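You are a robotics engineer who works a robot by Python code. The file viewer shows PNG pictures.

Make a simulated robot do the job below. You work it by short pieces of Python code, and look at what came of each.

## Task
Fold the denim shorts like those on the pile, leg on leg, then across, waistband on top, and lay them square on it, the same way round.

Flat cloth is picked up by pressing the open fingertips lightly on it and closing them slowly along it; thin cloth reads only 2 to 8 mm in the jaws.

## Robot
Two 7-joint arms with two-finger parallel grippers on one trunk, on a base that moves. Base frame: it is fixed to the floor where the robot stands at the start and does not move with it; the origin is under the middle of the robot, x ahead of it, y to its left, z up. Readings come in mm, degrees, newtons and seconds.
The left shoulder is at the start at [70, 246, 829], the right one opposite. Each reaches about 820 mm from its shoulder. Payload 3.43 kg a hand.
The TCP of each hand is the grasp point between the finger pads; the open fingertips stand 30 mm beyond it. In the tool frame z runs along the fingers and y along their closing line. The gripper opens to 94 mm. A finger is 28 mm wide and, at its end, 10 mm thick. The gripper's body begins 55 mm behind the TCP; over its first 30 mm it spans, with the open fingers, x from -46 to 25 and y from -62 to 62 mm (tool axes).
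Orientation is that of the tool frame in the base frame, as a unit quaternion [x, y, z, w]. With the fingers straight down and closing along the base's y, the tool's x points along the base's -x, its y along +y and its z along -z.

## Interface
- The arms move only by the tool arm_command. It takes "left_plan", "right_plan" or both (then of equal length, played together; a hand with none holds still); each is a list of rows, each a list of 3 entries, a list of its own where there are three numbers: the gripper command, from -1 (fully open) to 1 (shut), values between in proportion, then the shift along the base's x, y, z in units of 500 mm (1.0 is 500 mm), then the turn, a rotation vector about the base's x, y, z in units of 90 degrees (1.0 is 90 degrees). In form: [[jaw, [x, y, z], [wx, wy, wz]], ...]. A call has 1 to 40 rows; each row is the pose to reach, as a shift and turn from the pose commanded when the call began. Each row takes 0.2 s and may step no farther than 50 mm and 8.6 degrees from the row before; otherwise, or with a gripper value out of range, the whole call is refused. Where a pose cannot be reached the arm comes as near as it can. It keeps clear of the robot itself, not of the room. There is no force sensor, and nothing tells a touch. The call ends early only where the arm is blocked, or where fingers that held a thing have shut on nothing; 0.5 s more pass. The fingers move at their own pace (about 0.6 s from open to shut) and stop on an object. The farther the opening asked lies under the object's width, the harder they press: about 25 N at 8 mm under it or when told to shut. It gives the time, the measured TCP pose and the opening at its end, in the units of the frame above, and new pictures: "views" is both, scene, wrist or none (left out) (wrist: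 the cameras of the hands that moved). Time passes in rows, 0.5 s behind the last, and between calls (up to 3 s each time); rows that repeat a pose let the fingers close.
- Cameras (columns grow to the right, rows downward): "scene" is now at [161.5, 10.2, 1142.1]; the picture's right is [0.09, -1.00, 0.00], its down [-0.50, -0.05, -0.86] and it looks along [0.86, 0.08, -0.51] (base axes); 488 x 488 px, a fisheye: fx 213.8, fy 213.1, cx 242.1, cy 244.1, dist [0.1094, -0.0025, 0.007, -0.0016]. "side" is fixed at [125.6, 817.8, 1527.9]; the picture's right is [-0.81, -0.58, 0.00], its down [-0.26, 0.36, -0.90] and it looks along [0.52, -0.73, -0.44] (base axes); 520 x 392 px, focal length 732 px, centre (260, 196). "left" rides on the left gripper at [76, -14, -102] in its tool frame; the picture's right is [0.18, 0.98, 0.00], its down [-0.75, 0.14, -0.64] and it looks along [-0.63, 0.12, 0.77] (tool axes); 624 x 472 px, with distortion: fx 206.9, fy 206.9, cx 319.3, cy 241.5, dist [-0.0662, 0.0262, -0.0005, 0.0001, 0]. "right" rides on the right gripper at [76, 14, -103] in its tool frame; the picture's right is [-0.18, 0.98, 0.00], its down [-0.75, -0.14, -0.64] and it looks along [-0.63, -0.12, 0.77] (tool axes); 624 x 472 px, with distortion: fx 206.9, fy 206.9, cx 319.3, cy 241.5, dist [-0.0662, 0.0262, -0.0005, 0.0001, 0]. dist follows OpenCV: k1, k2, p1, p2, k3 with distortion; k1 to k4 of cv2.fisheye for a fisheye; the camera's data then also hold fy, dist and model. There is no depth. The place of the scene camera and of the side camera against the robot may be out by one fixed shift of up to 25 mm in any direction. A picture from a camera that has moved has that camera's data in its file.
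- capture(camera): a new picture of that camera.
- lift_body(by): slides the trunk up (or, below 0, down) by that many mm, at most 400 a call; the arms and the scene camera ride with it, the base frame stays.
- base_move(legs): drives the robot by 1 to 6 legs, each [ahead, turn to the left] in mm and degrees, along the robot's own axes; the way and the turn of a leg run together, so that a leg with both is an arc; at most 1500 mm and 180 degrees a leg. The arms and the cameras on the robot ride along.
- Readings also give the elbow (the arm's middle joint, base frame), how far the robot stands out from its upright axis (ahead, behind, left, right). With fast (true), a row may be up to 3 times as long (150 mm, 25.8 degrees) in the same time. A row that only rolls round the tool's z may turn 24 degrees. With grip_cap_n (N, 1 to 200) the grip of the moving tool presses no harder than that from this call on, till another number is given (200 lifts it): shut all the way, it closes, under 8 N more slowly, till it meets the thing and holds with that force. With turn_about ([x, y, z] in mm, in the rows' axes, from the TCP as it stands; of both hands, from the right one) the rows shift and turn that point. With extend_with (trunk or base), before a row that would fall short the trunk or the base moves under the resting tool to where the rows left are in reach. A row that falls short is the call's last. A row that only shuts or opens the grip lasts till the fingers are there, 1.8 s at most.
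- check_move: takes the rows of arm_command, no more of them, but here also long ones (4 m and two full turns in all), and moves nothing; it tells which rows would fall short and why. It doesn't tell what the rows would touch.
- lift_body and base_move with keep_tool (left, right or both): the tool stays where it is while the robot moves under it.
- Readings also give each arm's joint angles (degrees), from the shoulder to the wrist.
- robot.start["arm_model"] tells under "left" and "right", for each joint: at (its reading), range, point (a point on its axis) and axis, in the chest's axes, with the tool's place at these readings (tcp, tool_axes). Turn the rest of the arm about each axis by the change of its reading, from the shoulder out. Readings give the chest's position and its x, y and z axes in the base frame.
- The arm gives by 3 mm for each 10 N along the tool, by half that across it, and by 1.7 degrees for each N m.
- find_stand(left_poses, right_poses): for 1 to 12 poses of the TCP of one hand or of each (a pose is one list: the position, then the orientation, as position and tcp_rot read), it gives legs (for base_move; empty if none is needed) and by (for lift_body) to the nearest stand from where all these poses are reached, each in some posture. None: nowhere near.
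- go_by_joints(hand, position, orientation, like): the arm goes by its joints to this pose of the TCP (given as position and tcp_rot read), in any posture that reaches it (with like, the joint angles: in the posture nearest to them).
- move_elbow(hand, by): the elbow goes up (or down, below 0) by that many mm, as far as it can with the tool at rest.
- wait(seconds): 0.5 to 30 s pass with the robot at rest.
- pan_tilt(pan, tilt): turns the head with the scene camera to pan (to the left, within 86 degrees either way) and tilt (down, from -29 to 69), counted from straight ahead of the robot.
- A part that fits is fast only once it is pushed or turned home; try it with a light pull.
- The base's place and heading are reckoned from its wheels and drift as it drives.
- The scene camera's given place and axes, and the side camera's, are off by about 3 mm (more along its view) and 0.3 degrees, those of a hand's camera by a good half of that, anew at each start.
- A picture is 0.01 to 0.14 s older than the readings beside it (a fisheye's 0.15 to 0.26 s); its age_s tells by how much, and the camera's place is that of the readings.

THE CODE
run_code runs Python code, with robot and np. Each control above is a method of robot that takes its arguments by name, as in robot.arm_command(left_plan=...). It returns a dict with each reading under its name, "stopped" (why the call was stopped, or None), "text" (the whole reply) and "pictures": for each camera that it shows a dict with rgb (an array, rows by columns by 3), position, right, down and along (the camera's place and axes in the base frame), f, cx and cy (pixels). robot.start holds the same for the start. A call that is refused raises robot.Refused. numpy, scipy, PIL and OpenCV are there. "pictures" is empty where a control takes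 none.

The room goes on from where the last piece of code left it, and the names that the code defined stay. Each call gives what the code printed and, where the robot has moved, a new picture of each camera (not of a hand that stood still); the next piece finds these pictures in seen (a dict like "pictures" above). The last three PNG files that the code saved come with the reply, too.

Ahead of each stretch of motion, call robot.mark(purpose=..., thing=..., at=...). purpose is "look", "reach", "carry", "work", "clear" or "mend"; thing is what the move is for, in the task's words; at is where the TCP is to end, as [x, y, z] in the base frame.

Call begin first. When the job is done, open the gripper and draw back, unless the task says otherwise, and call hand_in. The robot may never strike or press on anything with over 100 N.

Request:
begin()

```text
The code runs in /workdir/runs/start0.
t: 0.0
left_position: [514.9, 203.2, 1046.7]
left_tcp_rot: [0.0, 1.0, 0.0, 0.0]
left_finger_gap: 93.9
left_joint angles: [154.1, 1.4, 14.3, 41.6, 53.3, -149.4, 70.4]
left_elbow: [222.0, 246.0, 1077.0]
right_position: [384.8, -178.6, 1072.3]
right_tcp_rot: [-0.001, 1.0, 0.001, 0.001]
right_finger_gap: 93.9
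right_joint angles: [169.6, 22.8, 47.2, 72.4, 39.3, -153.5, 100.3]
right_elbow: [140.0, -338.0, 1097.0]
trunk travel left (down, up): [-409.0, 431.0]
robot x, y, heading: [-1.5, -0.5, 0.1]
stands out: [570.0, 270.0, 310.0, 420.0]
chest position: [0.1, 0.0, 829.3]
chest axes: [[1.0, 0.0, -0.0001], [0.0, 1.0, 0.0], [0.0001, 0.0, 1.0]]
head pan, tilt: [5.2, 30.4]
at 0 s; pictures: scene, right, left, side
```

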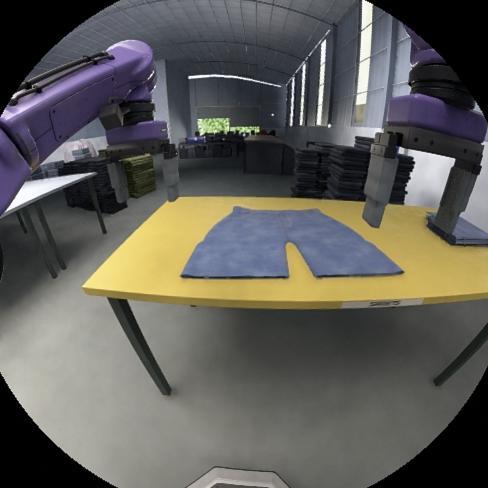

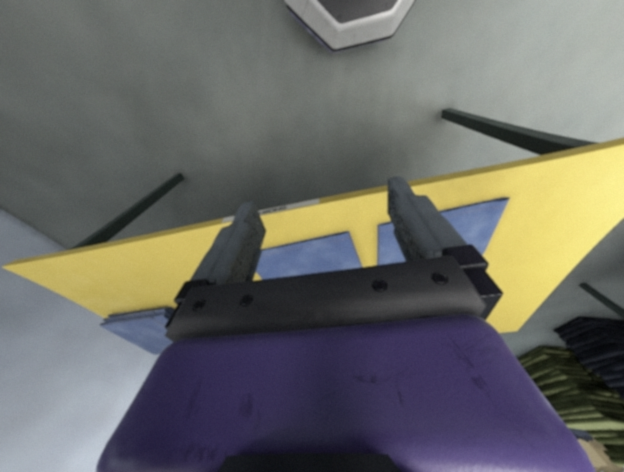

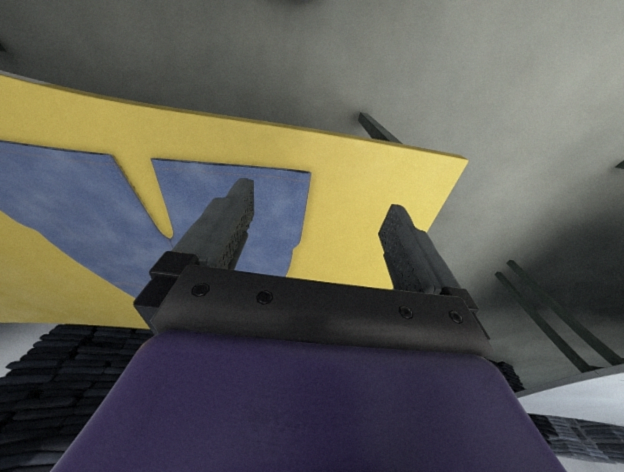

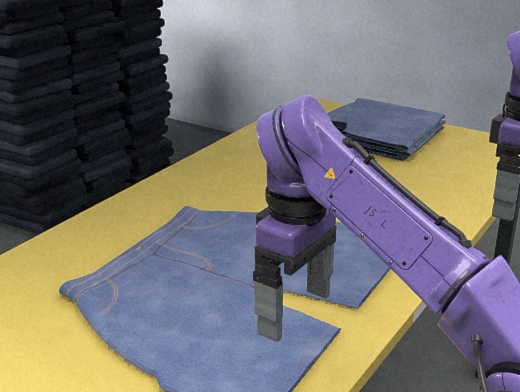

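```python
import cv2, json
from PIL import Image
S=robot.start
print(S.keys())
for k,v in S['pictures'].items():
    print(k,{kk:(vv if kk!='rgb' else vv.shape) for kk,vv in v.items()})
print(S['arm_model'])
def up(img,name,s=3,box=None):
    if box: img=img[box[1]:box[3],box[0]:box[2]]
    Image.fromarray(cv2.resize(img,None,fx=s,fy=s,interpolation=cv2.INTER_CUBIC)).save(name)
up(S['pictures']['side']['rgb'],'side.png',3)
up(S['pictures']['scene']['rgb'],'scene.png',4,(60,150,488,350))
up(S['pictures']['side']['rgb'],'side_pile.png',8,(310,80,470,180))
```

```text
dict_keys(['stopped', 'text', 't', 'left_position', 'left_tcp_rot', 'left_finger_gap', 'left_joint angles', 'left_elbow', 'right_position', 'right_tcp_rot', 'right_finger_gap', 'right_joint angles', 'right_elbow', 'trunk travel left (down, up)', 'robot x, y, heading', 'stands out', 'chest position', 'chest axes', 'head pan, tilt', 'pictures', 'arm_model'])
scene {'position': array([ 161.5,   10.2, 1142.1]), 'right': array([ 0.0913, -0.9958,  0.    ]), 'down': array([-0.5047, -0.0462, -0.8621]), 'along': array([ 0.8585,  0.0787, -0.5068]), 'f': 213.8, 'cx': 242.1, 'cy': 244.1, 'fy': 213.1, 'dist': array([ 0.1094, -0.0025,  0.007 , -0.0016]), 'model': 'fisheye', 'age_s': 0.244, 'rgb': (488, 488, 3)}
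right {'position': array([ 308.9, -165.3, 1174. ]), 'right': array([0.1823, 0.9832, 0.0024]), 'down': array([ 0.7521, -0.141 ,  0.6439]), 'along': array([ 0.6335, -0.1155, -0.7651]), 'f': 206.9, 'cx': 319.3, 'cy': 241.5, 'fy': 206.9, 'dist': array([-0.0662,  0.0262, -0.0005,  0.0001,  0.    ]), 'model': 'radial', 'age_s': 0.081, 'rgb': (472, 624, 3)}
left {'position': array([ 438.3,  188.2, 1149.1]), 'right': array([-1.839e-01,  9.829e-01, -3.000e-04]), 'down': array([0.7522, 0.141 , 0.6438]), 'along': array([ 0.6329,  0.1182, -0.7652]), 'f': 206.9, 'cx': 319.3, 'cy': 241.5, 'fy': 206.9, 'dist': array([-0.0662,  0.0262, -0.0005,  0.0001,  0.    ]), 'model': 'radial', 'age_s': 0.087, 'rgb': (472, 624, 3)}
side {'position': array([ 125.6,  817.8, 1527.9]), 'right': array([-0.8144, -0.5803,  0.    ]), 'down': array([-0.2554,  0.3585, -0.8979]), 'along': array([ 0.521 , -0.7313, -0.4402]), 'f': 731.5, 'cx': 260.0, 'cy': 196.0, 'age_s': 0.093, 'rgb': (392, 520, 3)}
{'left': {'at': [154.14, 1.37, 14.26, 41.58, 53.28, -149.41, 70.43], 'range': [[-66.0, 170.0], [-23.0, 147.0], [-147.0, 147.0], [2.0, 144.0], [-164.0, 164.0], [-164.0, 164.0], [-172.0, 172.0]], 'point': [[69.9, 177.1, 0.1], [69.9, 246.3, 0.1], [107.8, 248.4, 78.2], [222.1, 245.9, 248.2], [308.3, 236.3, 317.5], [514.5, 203.2, 407.6], [514.5, 203.2, 352.6]], 'axis': [[0.0, -1.0, 0.0], [-0.8999, 0.0, 0.4361], [-0.4359, -0.0239, -0.8997], [0.2115, 0.9689, -0.1283], [-0.9066, 0.1455, -0.396], [-0.8164, -0.29, 0.4994], [-0.0008, -0.0002, 1.0]], 'slides': [False, False, False, False, False, False, False], 'tcp': [514.6, 203.2, 217.6], 'tool_axes': [[-1.0, 0.0002, -0.0008], [0.0002, 1.0, 0.0002], [0.0008, 0.0002, -1.0]]}, 'right': {'at': [169.57, 22.77, 47.16, 72.37, 39.29, -153.55, 100.34], 'range': [[-66.0, 170.0], [-23.0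, 147.0], [-147.0, 147.0], [2.0, 144.0], [-164.0, 164.0], [-164.0, 164.0], [-172.0, 172.0]], 'point': [[69.9, -177.1, 0.1], [69.9, -246.3, 0.1], [84.4, -279.9, 78.9], [139.6, -338.3, 267.3], [216.7, -298.8, 336.8], [384.2, -178.9, 433.1], [384.3, -178.8, 378.1]], 'axis': [[0.0, -1.0, 0.0], [0.9835, 0.0, -0.181], [0.1669, -0.387, 0.9069], [-0.6736, 0.6269, 0.3915], [0.7368, 0.5272, 0.4234], [0.8523, 0.158, -0.4986], [0.0014, 0.0022, -1.0]], 'slides': [False, False, False, False, False, False, False], 'tcp': [384.5, -178.5, 243.1], 'tool_axes': [[-1.0, -0.0017, -0.0014], [-0.0017, 1.0, 0.0022], [0.0014, 0.0022, -1.0]]}}
at 0 s; pictures: side.png, scene.png, side_pile.png
```

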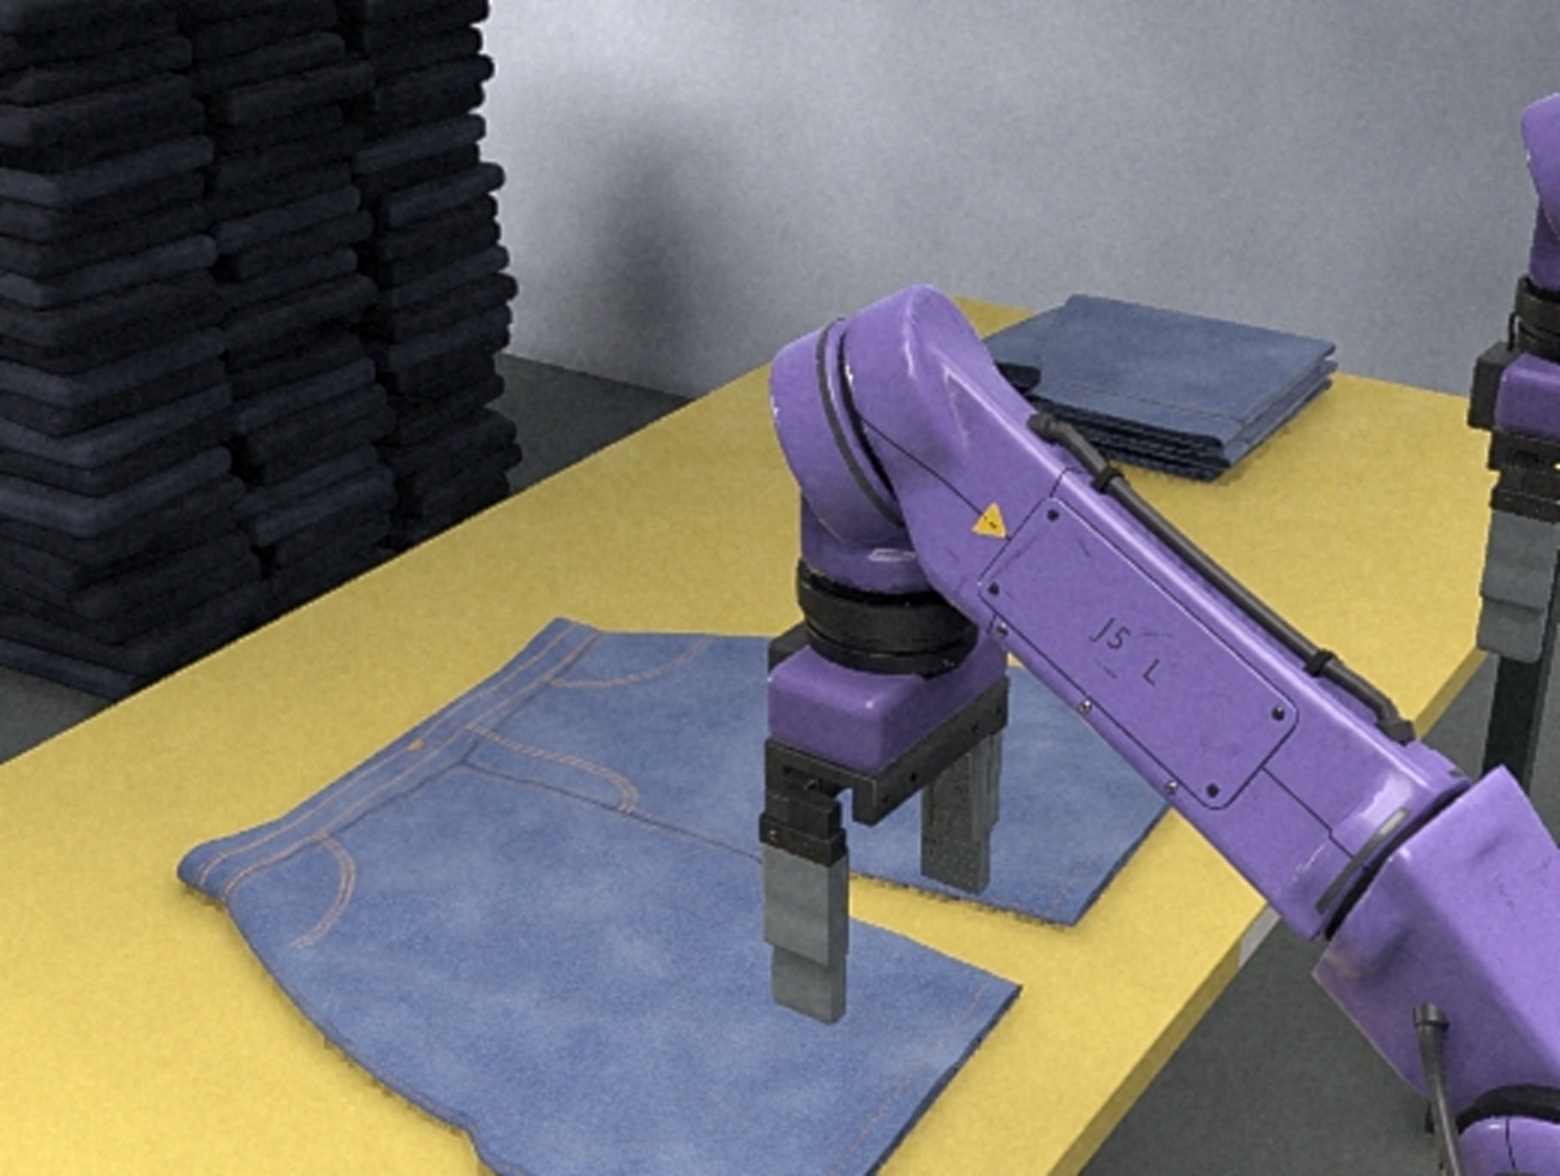

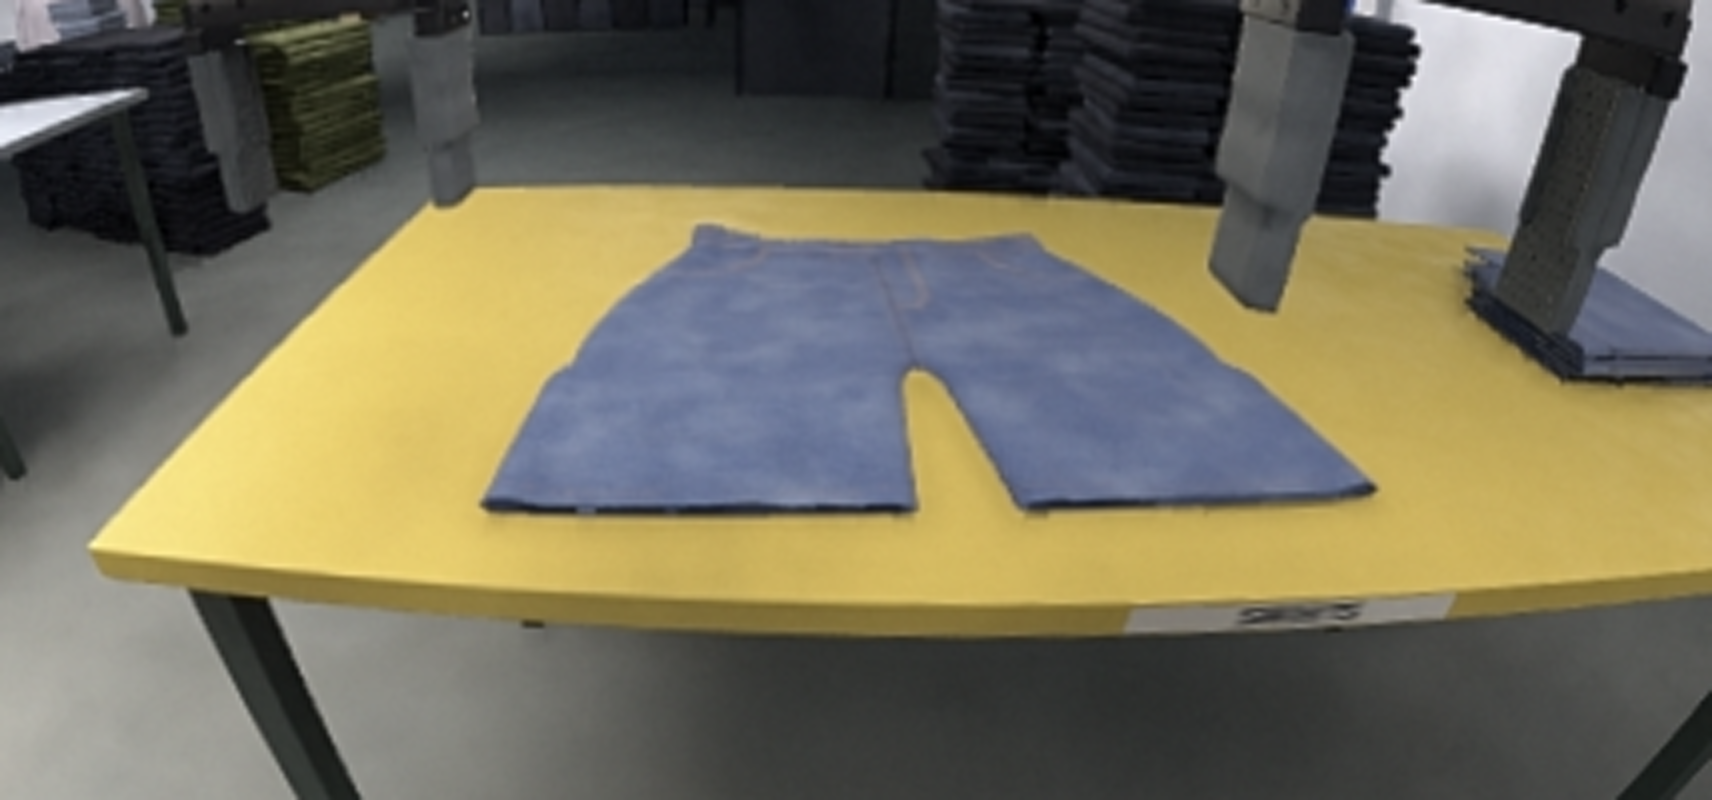

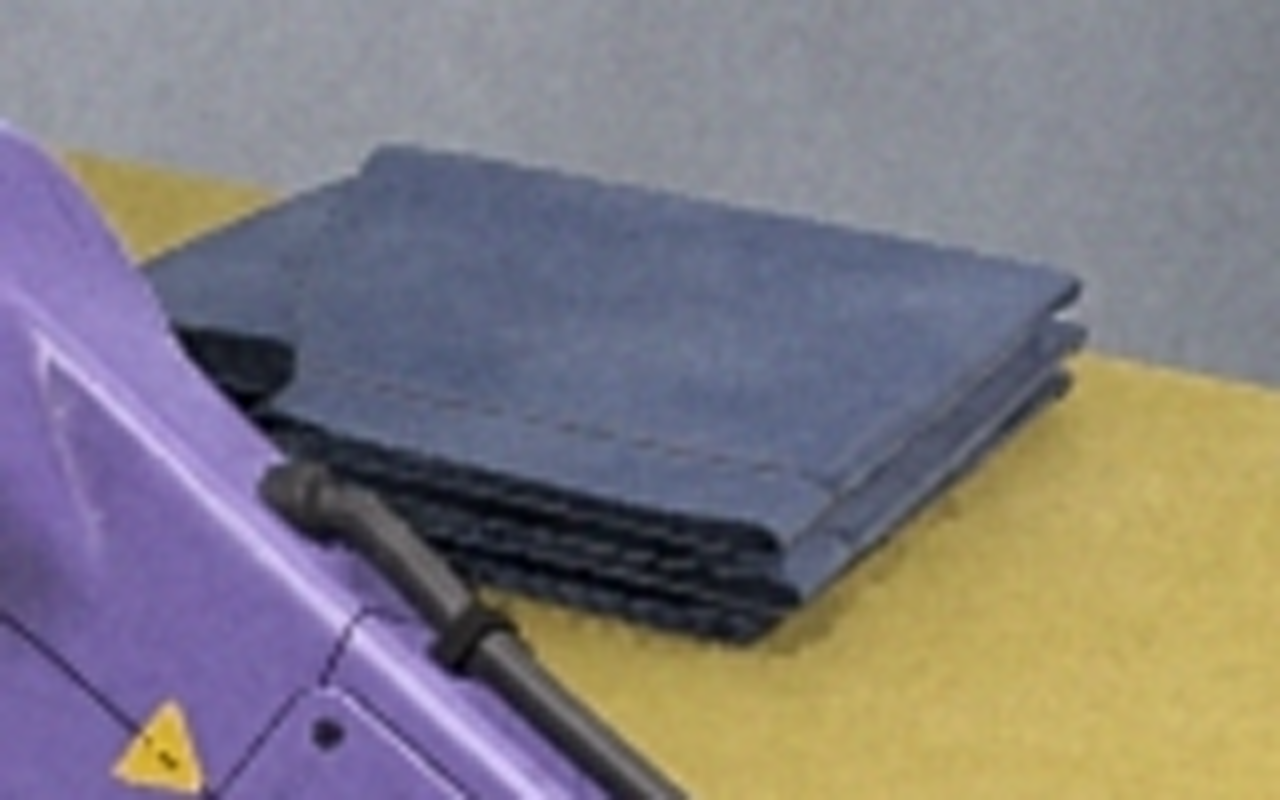

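```python
def ray(c,u,v):
    f=c['f'];fy=c.get('fy',f)
    K=np.array([[f,0,c['cx']],[0,fy,c['cy']],[0,0,1.]])
    p=np.array([[[u,v]]],float)
    m=c.get('model')
    if m=='fisheye':
        xd=(u-c['cx'])/f; yd=(v-c['cy'])/fy; td=np.hypot(xd,yd); k=c['dist']; t=td
        for _ in range(30):
            g=t*(1+k[0]*t**2+k[1]*t**4+k[2]*t**6+k[3]*t**8)-td
            dg=1+3*k[0]*t**2+5*k[1]*t**4+7*k[2]*t**6+9*k[3]*t**8
            t-=g/dg
        d=np.array([np.sin(t)*xd/td,np.sin(t)*yd/td,np.cos(t)])
    elif m=='radial':
        q=cv2.undistortPointsIter(p,K,np.array(c['dist'],float),None,None,(3,100,1e-9))[0,0]; d=np.array([q[0],q[1],1])
    else: d=np.array([(u-c['cx'])/f,(v-c['cy'])/fy,1])
    w=d[0]*np.array(c['right'])+d[1]*np.array(c['down'])+d[2]*np.array(c['along'])
    return np.array(c['position'],float),w/np.linalg.norm(w)
def proj(c,P):
    P=np.atleast_2d(np.array(P,float))-c['position']
    X=np.stack([P@c['right'],P@c['down'],P@c['along']],-1)
    f=c['f'];fy=c.get('fy',f);m=c.get('model')
    if m=='fisheye':
        r=np.hypot(X[:,0],X[:,1])+1e-9;t=np.arctan2(r,X[:,2]);k=c['dist']
        td=t*(1+k[0]*t**2+k[1]*t**4+k[2]*t**6+k[3]*t**8)
        x=td*X[:,0]/r;y=td*X[:,1]/r
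    else:
        z=np.where(X[:,2]>1,X[:,2],np.nan)
        x=X[:,0]/z;y=X[:,1]/z
        if m=='radial':
            k1,k2,p1,p2,k3=c['dist'];r2=x*x+y*y;g=1+k1*r2+k2*r2**2+k3*r2**3
            x,y=x*g+2*p1*x*y+p2*(r2+2*x*x),y*g+p1*(r2+2*y*y)+2*p2*x*y
    return np.stack([f*x+c['cx'],fy*y+c['cy']],-1)
def onz(c,u,v,z):
    o,d=ray(c,u,v);return o+d*(z-o[2])/d[2]
def tri(obs):
    A=np.zeros((3,3));b=np.zeros(3);R=[]
    for c,u,v in obs:
        o,d=ray(c,u,v);M=np.eye(3)-np.outer(d,d);A+=M;b+=M@o;R.append((o,M))
    p=np.linalg.solve(A,b)
    return p.round(1),[round(float(np.linalg.norm(M@(p-o))),1) for o,M in R]
P0=S['pictures'];sc=P0['scene'];sd=P0['side'];lc=P0['left'];rc=P0['right']
def a(x,y):return (sc,60+(x+.5)/4-.5,150+(y+.5)/4-.5)
def b(x,y):return (sd,(x+.5)/3-.5,(y+.5)/3-.5)
print('Lin',tri([a(915,510),b(1020,990)]),tri([a(915,510),b(1020,990),(lc,151,158)]),tri([(rc,378,224),(lc,151,158)]))
print('Rin',tri([a(1022,510),b(1075,924)]),tri([(rc,349,232),(lc,113,154)]))
print('Lw',tri([a(697,227),b(182,862)]))
print('Rw',tri([a(1030,235),b(558,618)]))
print('Lout',tri([a(483,503),(lc,311,172)]),tri([(rc,509,198),(lc,311,172)]))
print('tab corner',tri([a(90,545),(lc,468,160)]))
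up(lc['rgb'],'l.png',3,(0,60,500,340));up(rc['rgb'],'r.png',3,(0,120,624,380))
```

```text
Lin (array([595.3, -69.8, 792.7]), [0.5, 0.5]) (array([597.7, -72.3, 792.8]), [2.4, 2.8, 4.8]) (array([603.4, -81.7, 786.8]), [0.6, 0.6])
Rin (array([ 599.7, -141.3,  793.6]), [0.3, 0.3]) (array([ 611.7, -148.9,  785.5]), [2.4, 2.4])
Lw (array([1053.5,  128.8,  808.5]), [0.3, 0.3])
Rw (array([1085.3, -249.3,  805.2]), [0.1, 0.1])
Lout (array([572.1, 203.4, 799.8]), [5.3, 5.3]) (array([581.7, 199. , 788.3]), [1.7, 1.7])
tab corner (array([503.1, 478.7, 781.7]), [7.0, 7.0])
at 0 s; pictures: l.png, r.png
```

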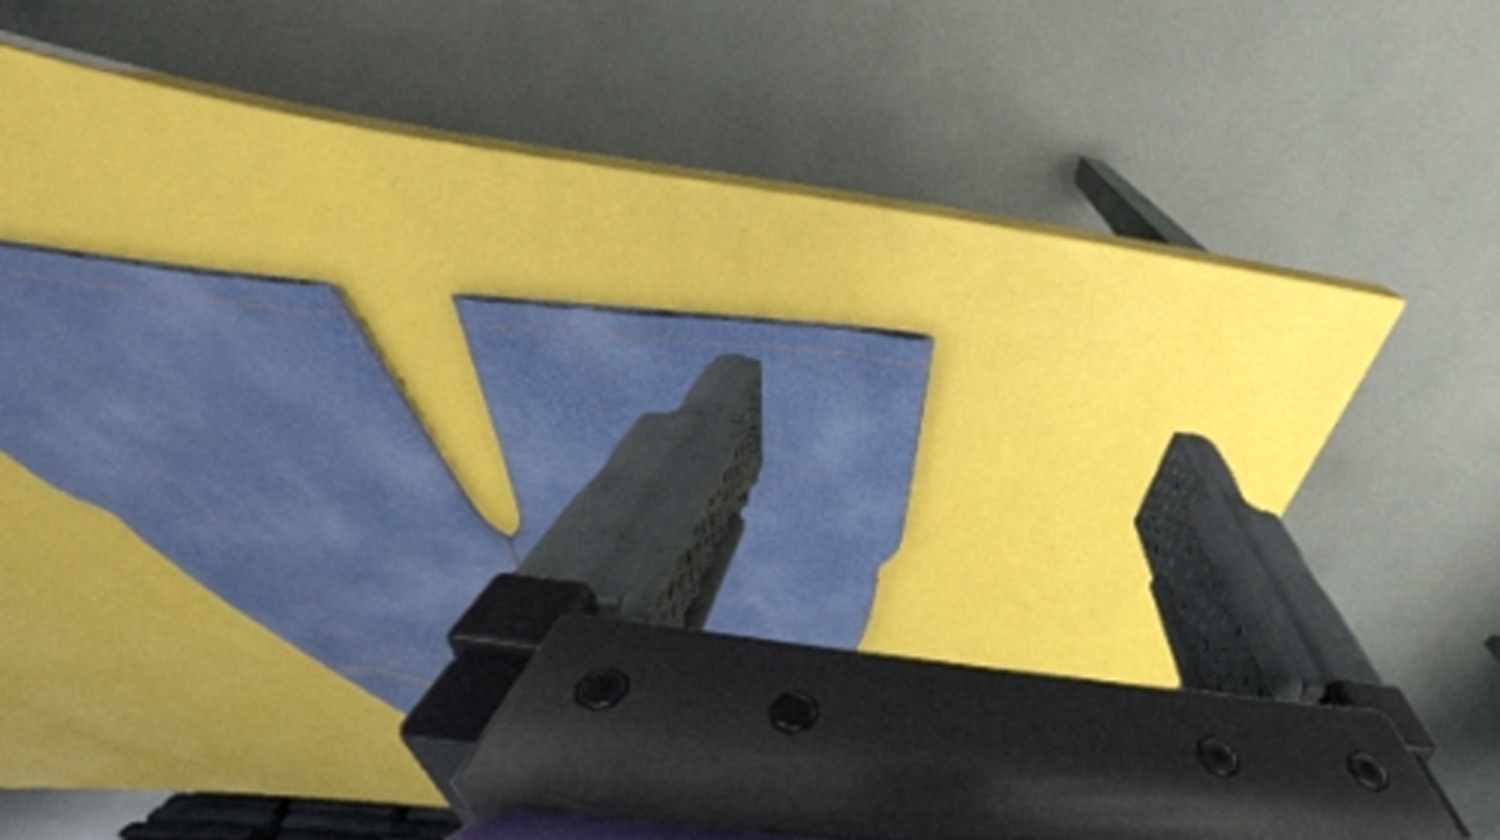

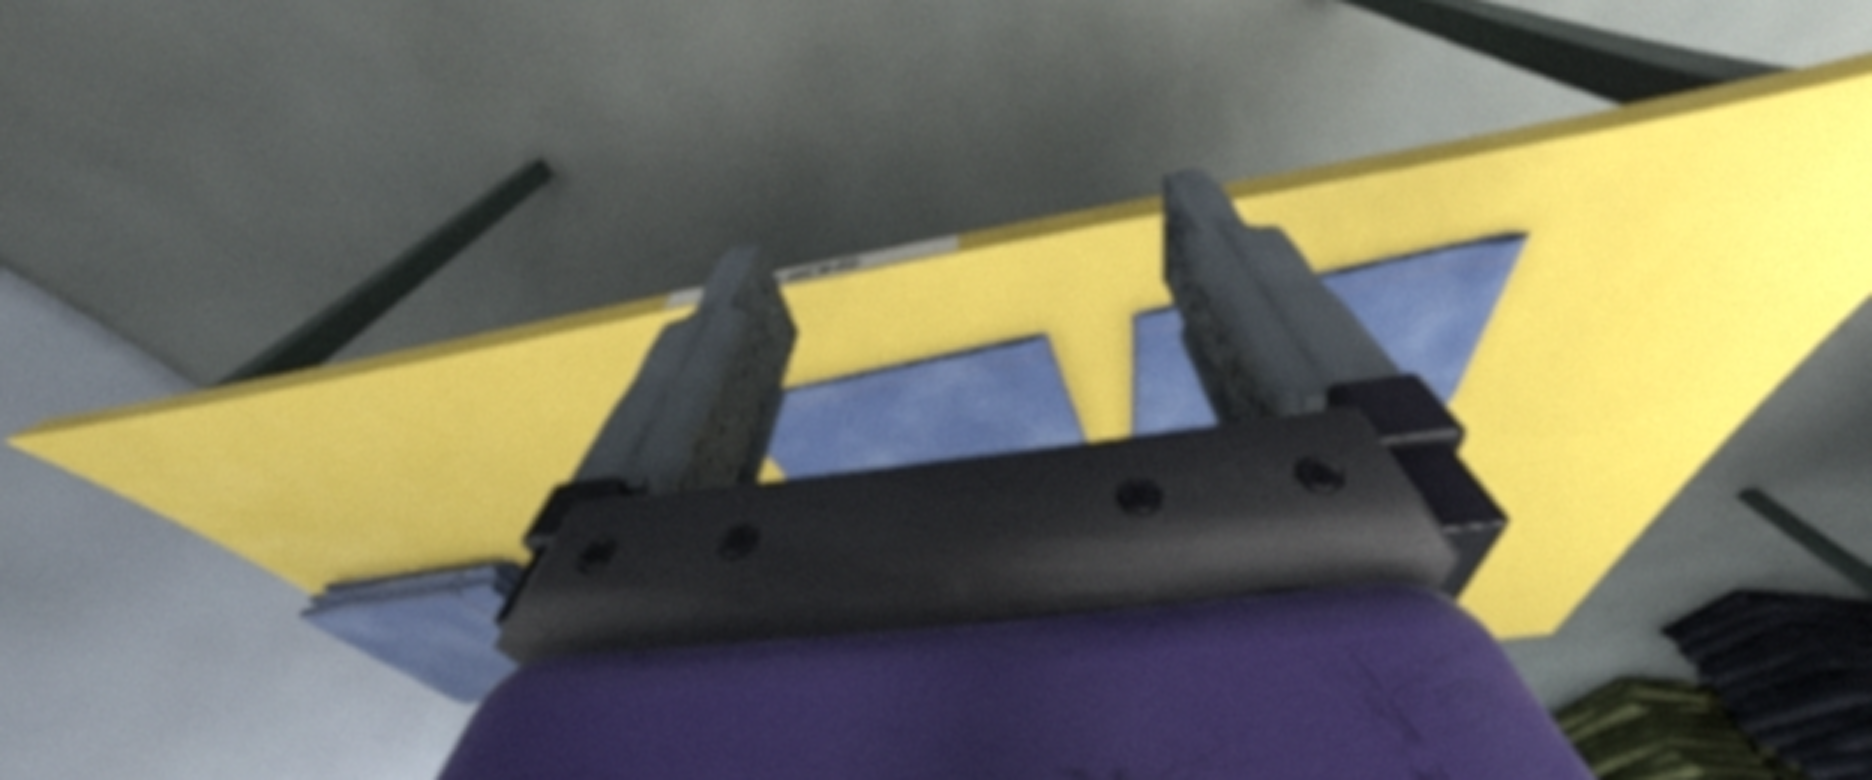

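```python
def ortho(c,z,x0,x1,y0,y1,s=1.0,grid=100,name=None,shift=(0,0,0)):
    # picture up = +x, left = +y
    H=int((x1-x0)*s);W=int((y1-y0)*s)
    xs=x1-(np.arange(H)+.5)/s;ys=y1-(np.arange(W)+.5)/s
    X,Y=np.meshgrid(xs,ys,indexing='ij')
    P=np.stack([X,Y,np.full_like(X,z)],-1).reshape(-1,3)-np.array(shift)
    uv=np.nan_to_num(proj(c,P),nan=-100).reshape(H,W,2).astype(np.float32)
    im=cv2.remap(c['rgb'],uv[...,0],uv[...,1],cv2.INTER_CUBIC).copy()
    if grid:
        ov=im.copy()
        for x in np.arange(np.ceil(x0/grid)*grid,x1,grid):
            r=int((x1-x)*s);cv2.line(ov,(0,r),(W,r),(255,0,0),1);cv2.putText(im,str(int(x)),(2,r-2),0,.45,(255,0,0),1);cv2.putText(ov,str(int(x)),(2,r-2),0,.45,(255,0,0),1)
        for y in np.arange(np.ceil(y0/grid)*grid,y1,grid):
            q=int((y1-y)*s);cv2.line(ov,(q,0),(q,H),(255,0,0),1);cv2.putText(im,str(int(y)),(q+2,12),0,.45,(255,0,0),1);cv2.putText(ov,str(int(y)),(q+2,12),0,.45,(255,0,0),1)
        im=cv2.addWeighted(im,.65,ov,.35,0)
    if name: Image.fromarray(im).save(name)
    return im
ortho(sc,793,400,1500,-1400,600,.8,name='o1.png');ortho(sd,793,400,1500,-1400,600,.8,name='o2.png');ortho(sd,835,600,1200,-1150,-550,1.6,name='o3.png');
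```

```text
at 0 s; pictures: o1.png, o2.png, o3.png
```

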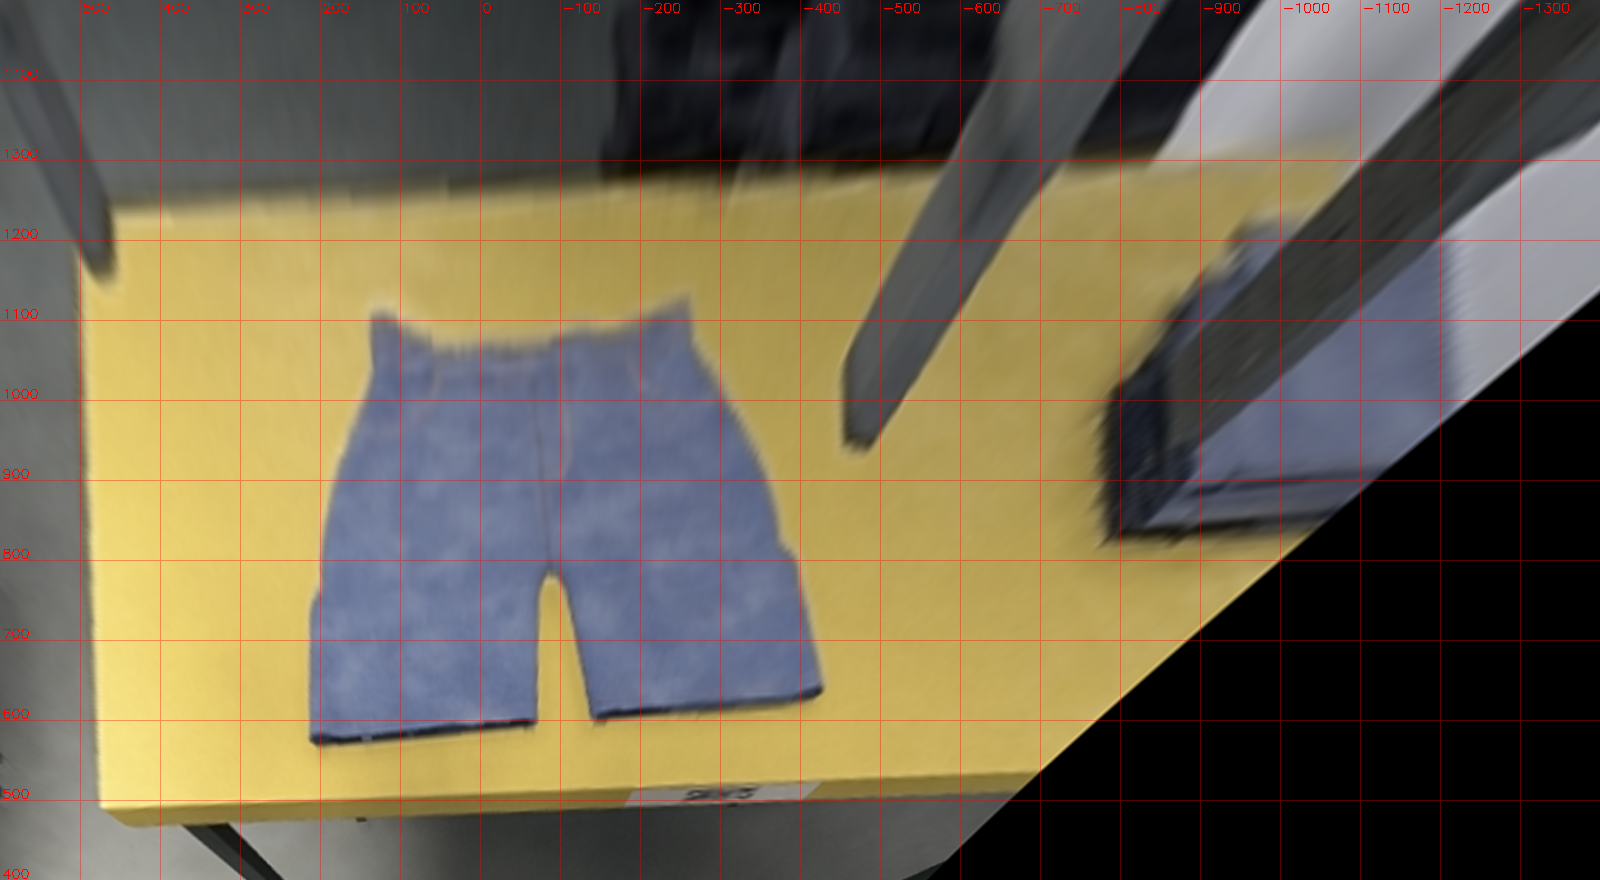

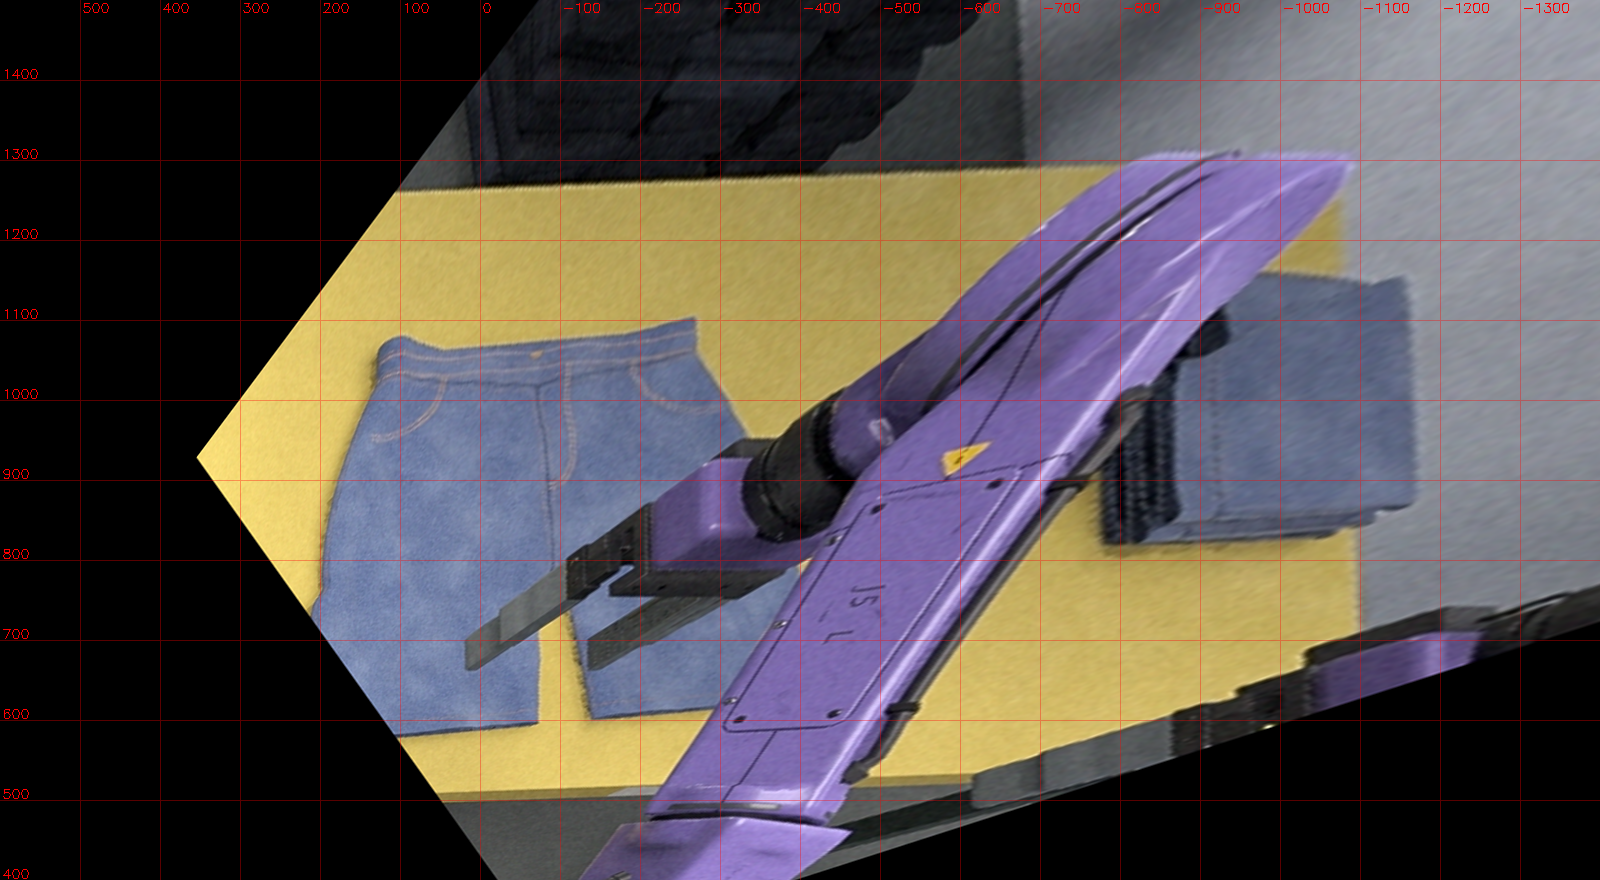

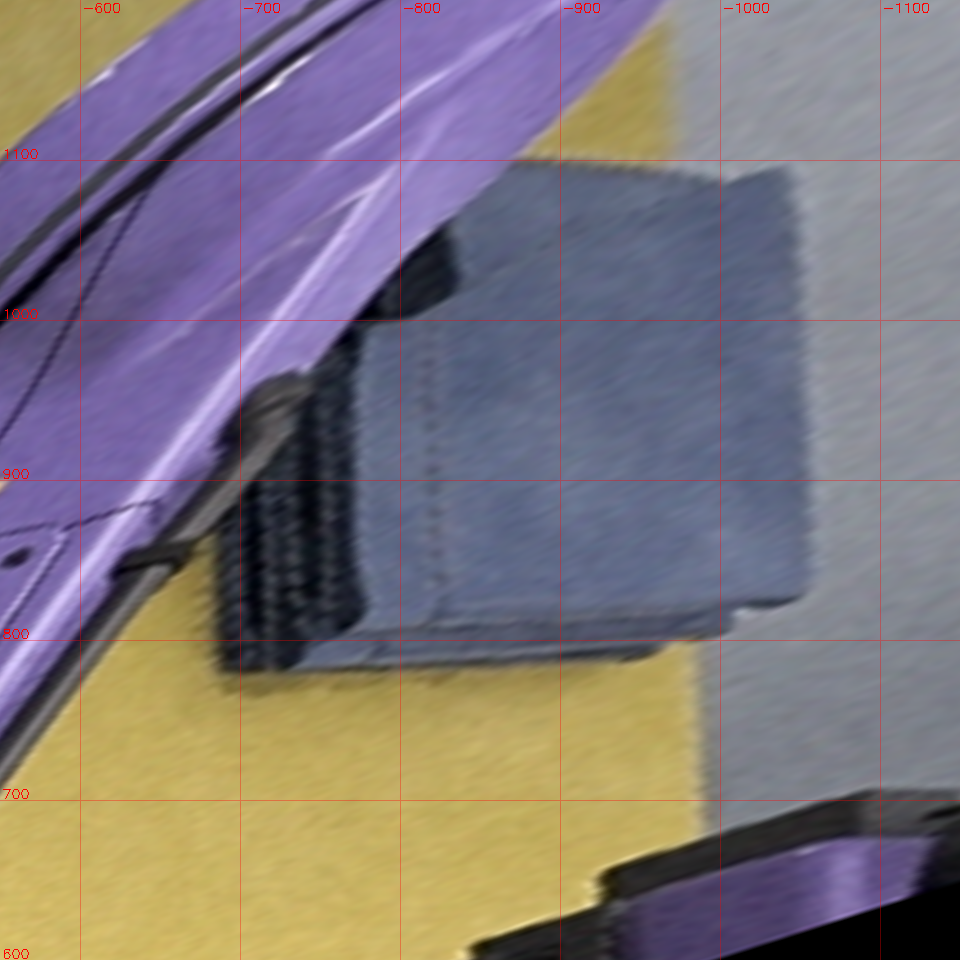

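```python
import time
robot.mark(purpose="look",thing="table edge and denim shorts",at=list(S['left_position']))
r=robot.pan_tilt(pan=0,tilt=58)
print(r['text'])
c1=r['pictures']['scene']
up(c1['rgb'],'s.png',2.5)
print(tri([(sc,217,467),(rc,392,38)]),tri([(sc,275,473),(rc,335,50)]))
for nm,o in [('legL',(sc,168,393)),('legR',(sc,437,384))]: print(nm,onz(*o,0))
print('wall',onz(sd,505/3,355/3,0),onz(sd,690/3,398/3,0))
```

```text
t: 1.3
left_position: [514.9, 203.2, 1046.7]
left_tcp_rot: [0.0, 1.0, 0.0, 0.0]
left_finger_gap: 93.9
left_joint angles: [154.1, 1.4, 14.3, 41.6, 53.3, -149.4, 70.4]
left_elbow: [222.0, 246.0, 1077.0]
right_position: [384.8, -178.6, 1072.3]
right_tcp_rot: [-0.001, 1.0, 0.001, 0.001]
right_finger_gap: 93.9
right_joint angles: [169.6, 22.8, 47.2, 72.4, 39.3, -153.5, 100.3]
right_elbow: [140.0, -338.0, 1097.0]
trunk travel left (down, up): [-409.0, 431.0]
robot x, y, heading: [-1.5, -0.5, 0.1]
stands out: [570.0, 270.0, 310.0, 420.0]
chest position: [0.1, 0.0, 829.3]
chest axes: [[1.0, 0.0, -0.0001], [0.0, 1.0, 0.0], [0.0001, 0.0, 1.0]]
head pan, tilt: [-0.1, 57.9]
(array([249.4, 117.6, 117.3]), [9.2, 9.2]) (array([244.7, -97.5, 135.2]), [9.4, 9.4])
legL [551.57260202 428.70299922   0.        ]
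legR [  606.05930815 -1079.26518505     0.        ]
wall [ 3006.13412388 -2268.62520022     0.        ] [ 2555.81010258 -2295.41511147     0.        ]
at 1 s; pictures: scene, side, s.png
```

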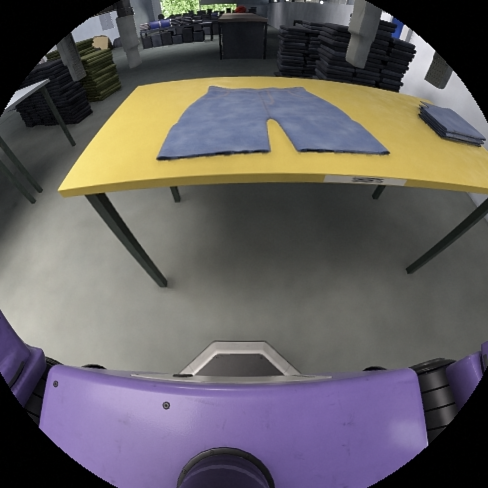

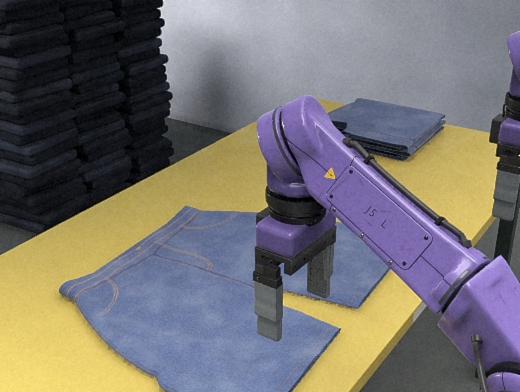

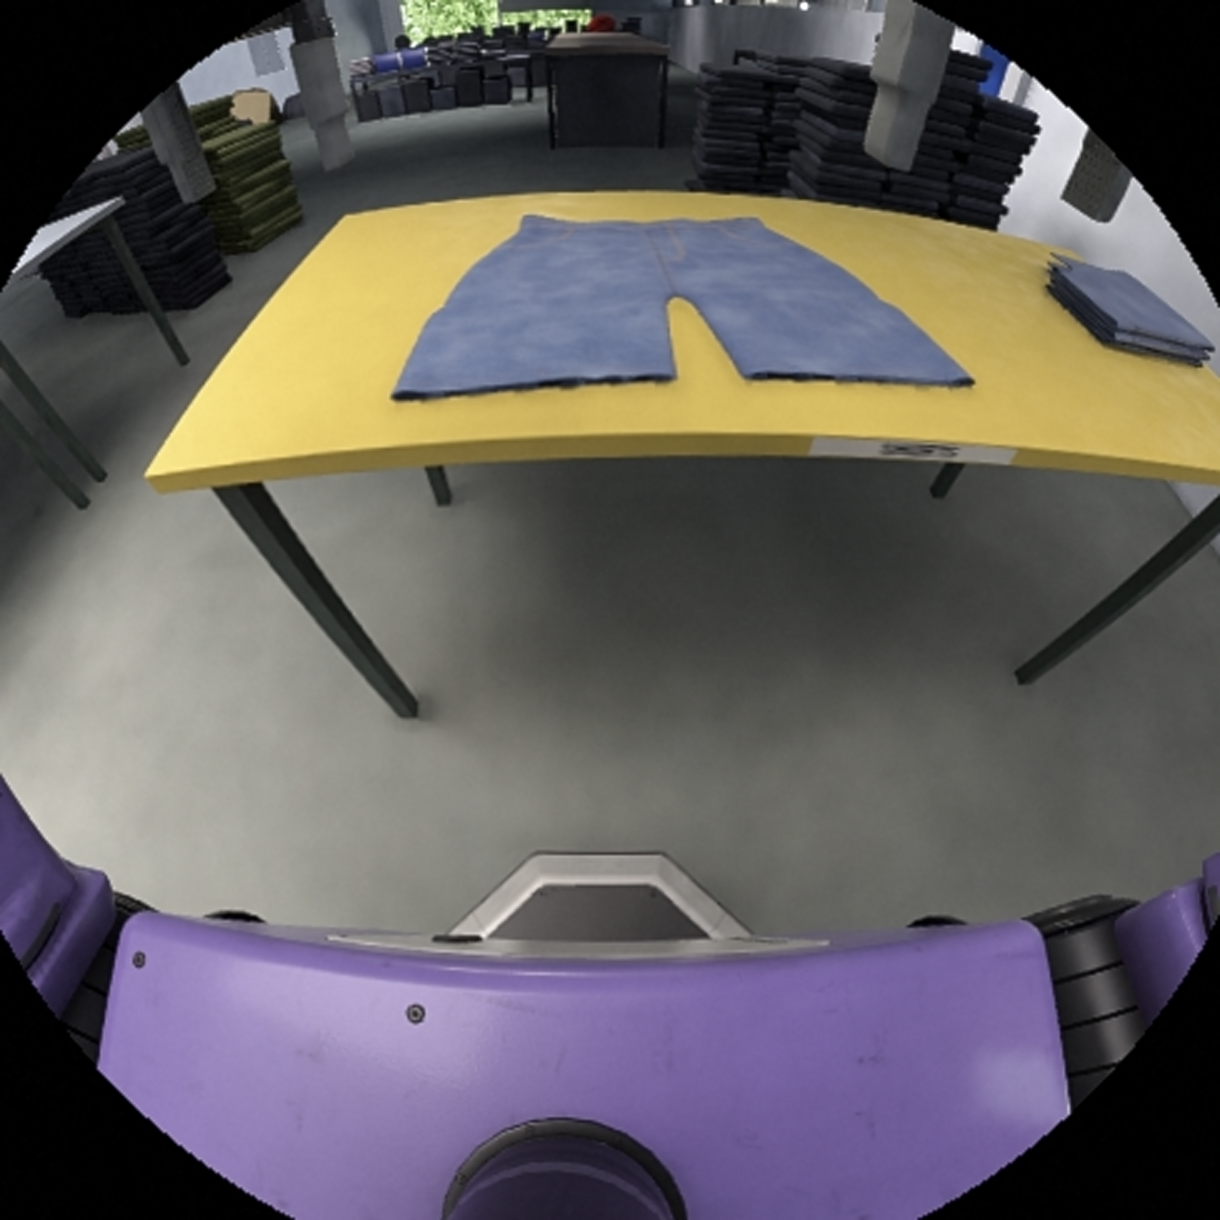

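```python
from scipy.spatial.transform import Rotation as Rot
from scipy.optimize import least_squares
print(c1['position'])
for z in (860,890,920,950): print(z,onz(c1,242,383,z).round(),onz(c1,52,365,z).round(),onz(c1,412,370,z).round(),onz(c1,242,376,z).round())
AM=S['arm_model']
def fk(h,q):
    m=AM[h];R=np.eye(3);t=np.zeros(3);pts=[]
    for i in range(7):
        ax=np.array(m['axis'][i]);ax=ax/np.linalg.norm(ax);p=np.array(m['point'][i])
        pts.append(R@p+t)
        th=np.radians(q[i]-m['at'][i]);K=np.array([[0,-ax[2],ax[1]],[ax[2],0,-ax[0]],[-ax[1],ax[0],0]])
        Ri=np.eye(3)+np.sin(th)*K+(1-np.cos(th))*K@K
        t=R@(p-Ri@p)+t;R=R@Ri
    return R@np.array(m['tcp'])+t,R@np.array(m['tool_axes']).T,np.array(pts)
def Rz(a):return Rot.from_euler('z',a,degrees=True).as_matrix()
def Ry(a):return Rot.from_euler('y',a,degrees=True).as_matrix()
def Rx(a):return Rot.from_euler('x',a,degrees=True).as_matrix()
RD=np.diag([-1.,1,-1])
def ik(h,p,R,stand,q0):
    bx,by,hd,cz=stand
    pl=Rz(-hd)@(np.array(p,float)-[bx,by,cz]);Rl=Rz(-hd)@R
    rg=np.array(AM[h]['range']);q0=np.clip(q0,rg[:,0]+2.1,rg[:,1]-2.1)
    def f(q):
        P,Rr,_=fk(h,q)
        return np.r_[P-pl,200*Rot.from_matrix(Rr@Rl.T).as_rotvec(),0.02*(q-q0)]
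    s=least_squares(f,q0,bounds=(rg[:,0]+2,rg[:,1]-2),max_nfev=60)
    pts=fk(h,s.x)[2]@Rz(hd).T+[bx,by,cz]
    return s.x,np.linalg.norm(s.fun[:3]),np.degrees(np.linalg.norm(s.fun[3:6])/200),pts
for h in AM:
    p=np.array(AM[h]['point']);print(np.linalg.norm(p[3]-p[1]),np.linalg.norm(p[5]-p[3]),np.linalg.norm(p[5]-p[1]))
    print(max(np.linalg.norm(fk(h,[90,0,0,e,0,0,0])[2][5]-p[1]) for e in range(2,30)),[round(np.linalg.norm(fk(h,[90,0,0,e,0,0,0])[2][5]-p[1])) for e in (2,10,20,30,60,90,120,144)])
ortho(c1,793,400,1400,-1300,600,.8,name='o1.png');
print(robot.find_stand(left_poses=[[1075,20,815,0,1,0,0]]))
print(robot.find_stand(right_poses=[[1075,-260,815,0,1,0,0],[1060,120,815,0,1,0,0]]))
```

```text
[ 1.3240e+02 -1.0000e-01  1.0947e+03]
860 [117.   0. 860.] [111. 224. 860.] [ 111. -192.  860.] [124.   0. 860.]
890 [119.   0. 890.] [114. 195. 890.] [ 113. -168.  890.] [125.   0. 890.]
920 [121.  -0. 920.] [117. 167. 920.] [ 116. -143.  920.] [126.  -0. 920.]
950 [123.  -0. 950.] [119. 138. 950.] [ 119. -119.  950.] [127.  -0. 950.]
291.06461481945894 335.752006695418 604.6346169381968
626.8154918274483 [625, 627, 625, 618, 571, 484, 365, 253]
291.0634466916105 335.74865599135313 539.2738172765297
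626.8070585526051 [625, 627, 625, 618, 570, 484, 365, 253]
{'stopped': None, 'text': 'legs: [[0.0, -15.9], [546.0, 0.0], [0.0, 15.9]]\nby: 200.0', 'legs': [[0.0, -15.9], [546.0, 0.0], [0.0, 15.9]], 'by': 200.0, 'pictures': {}}
{'stopped': None, 'text': 'legs: [[0.0, 8.1], [530.3, 0.0], [0.0, 6.9]]\nby: 200.0', 'legs': [[0.0, 8.1], [530.3, 0.0], [0.0, 6.9]], 'by': 200.0, 'pictures': {}}
at 1 s; pictures: scene, side, o1.png
```

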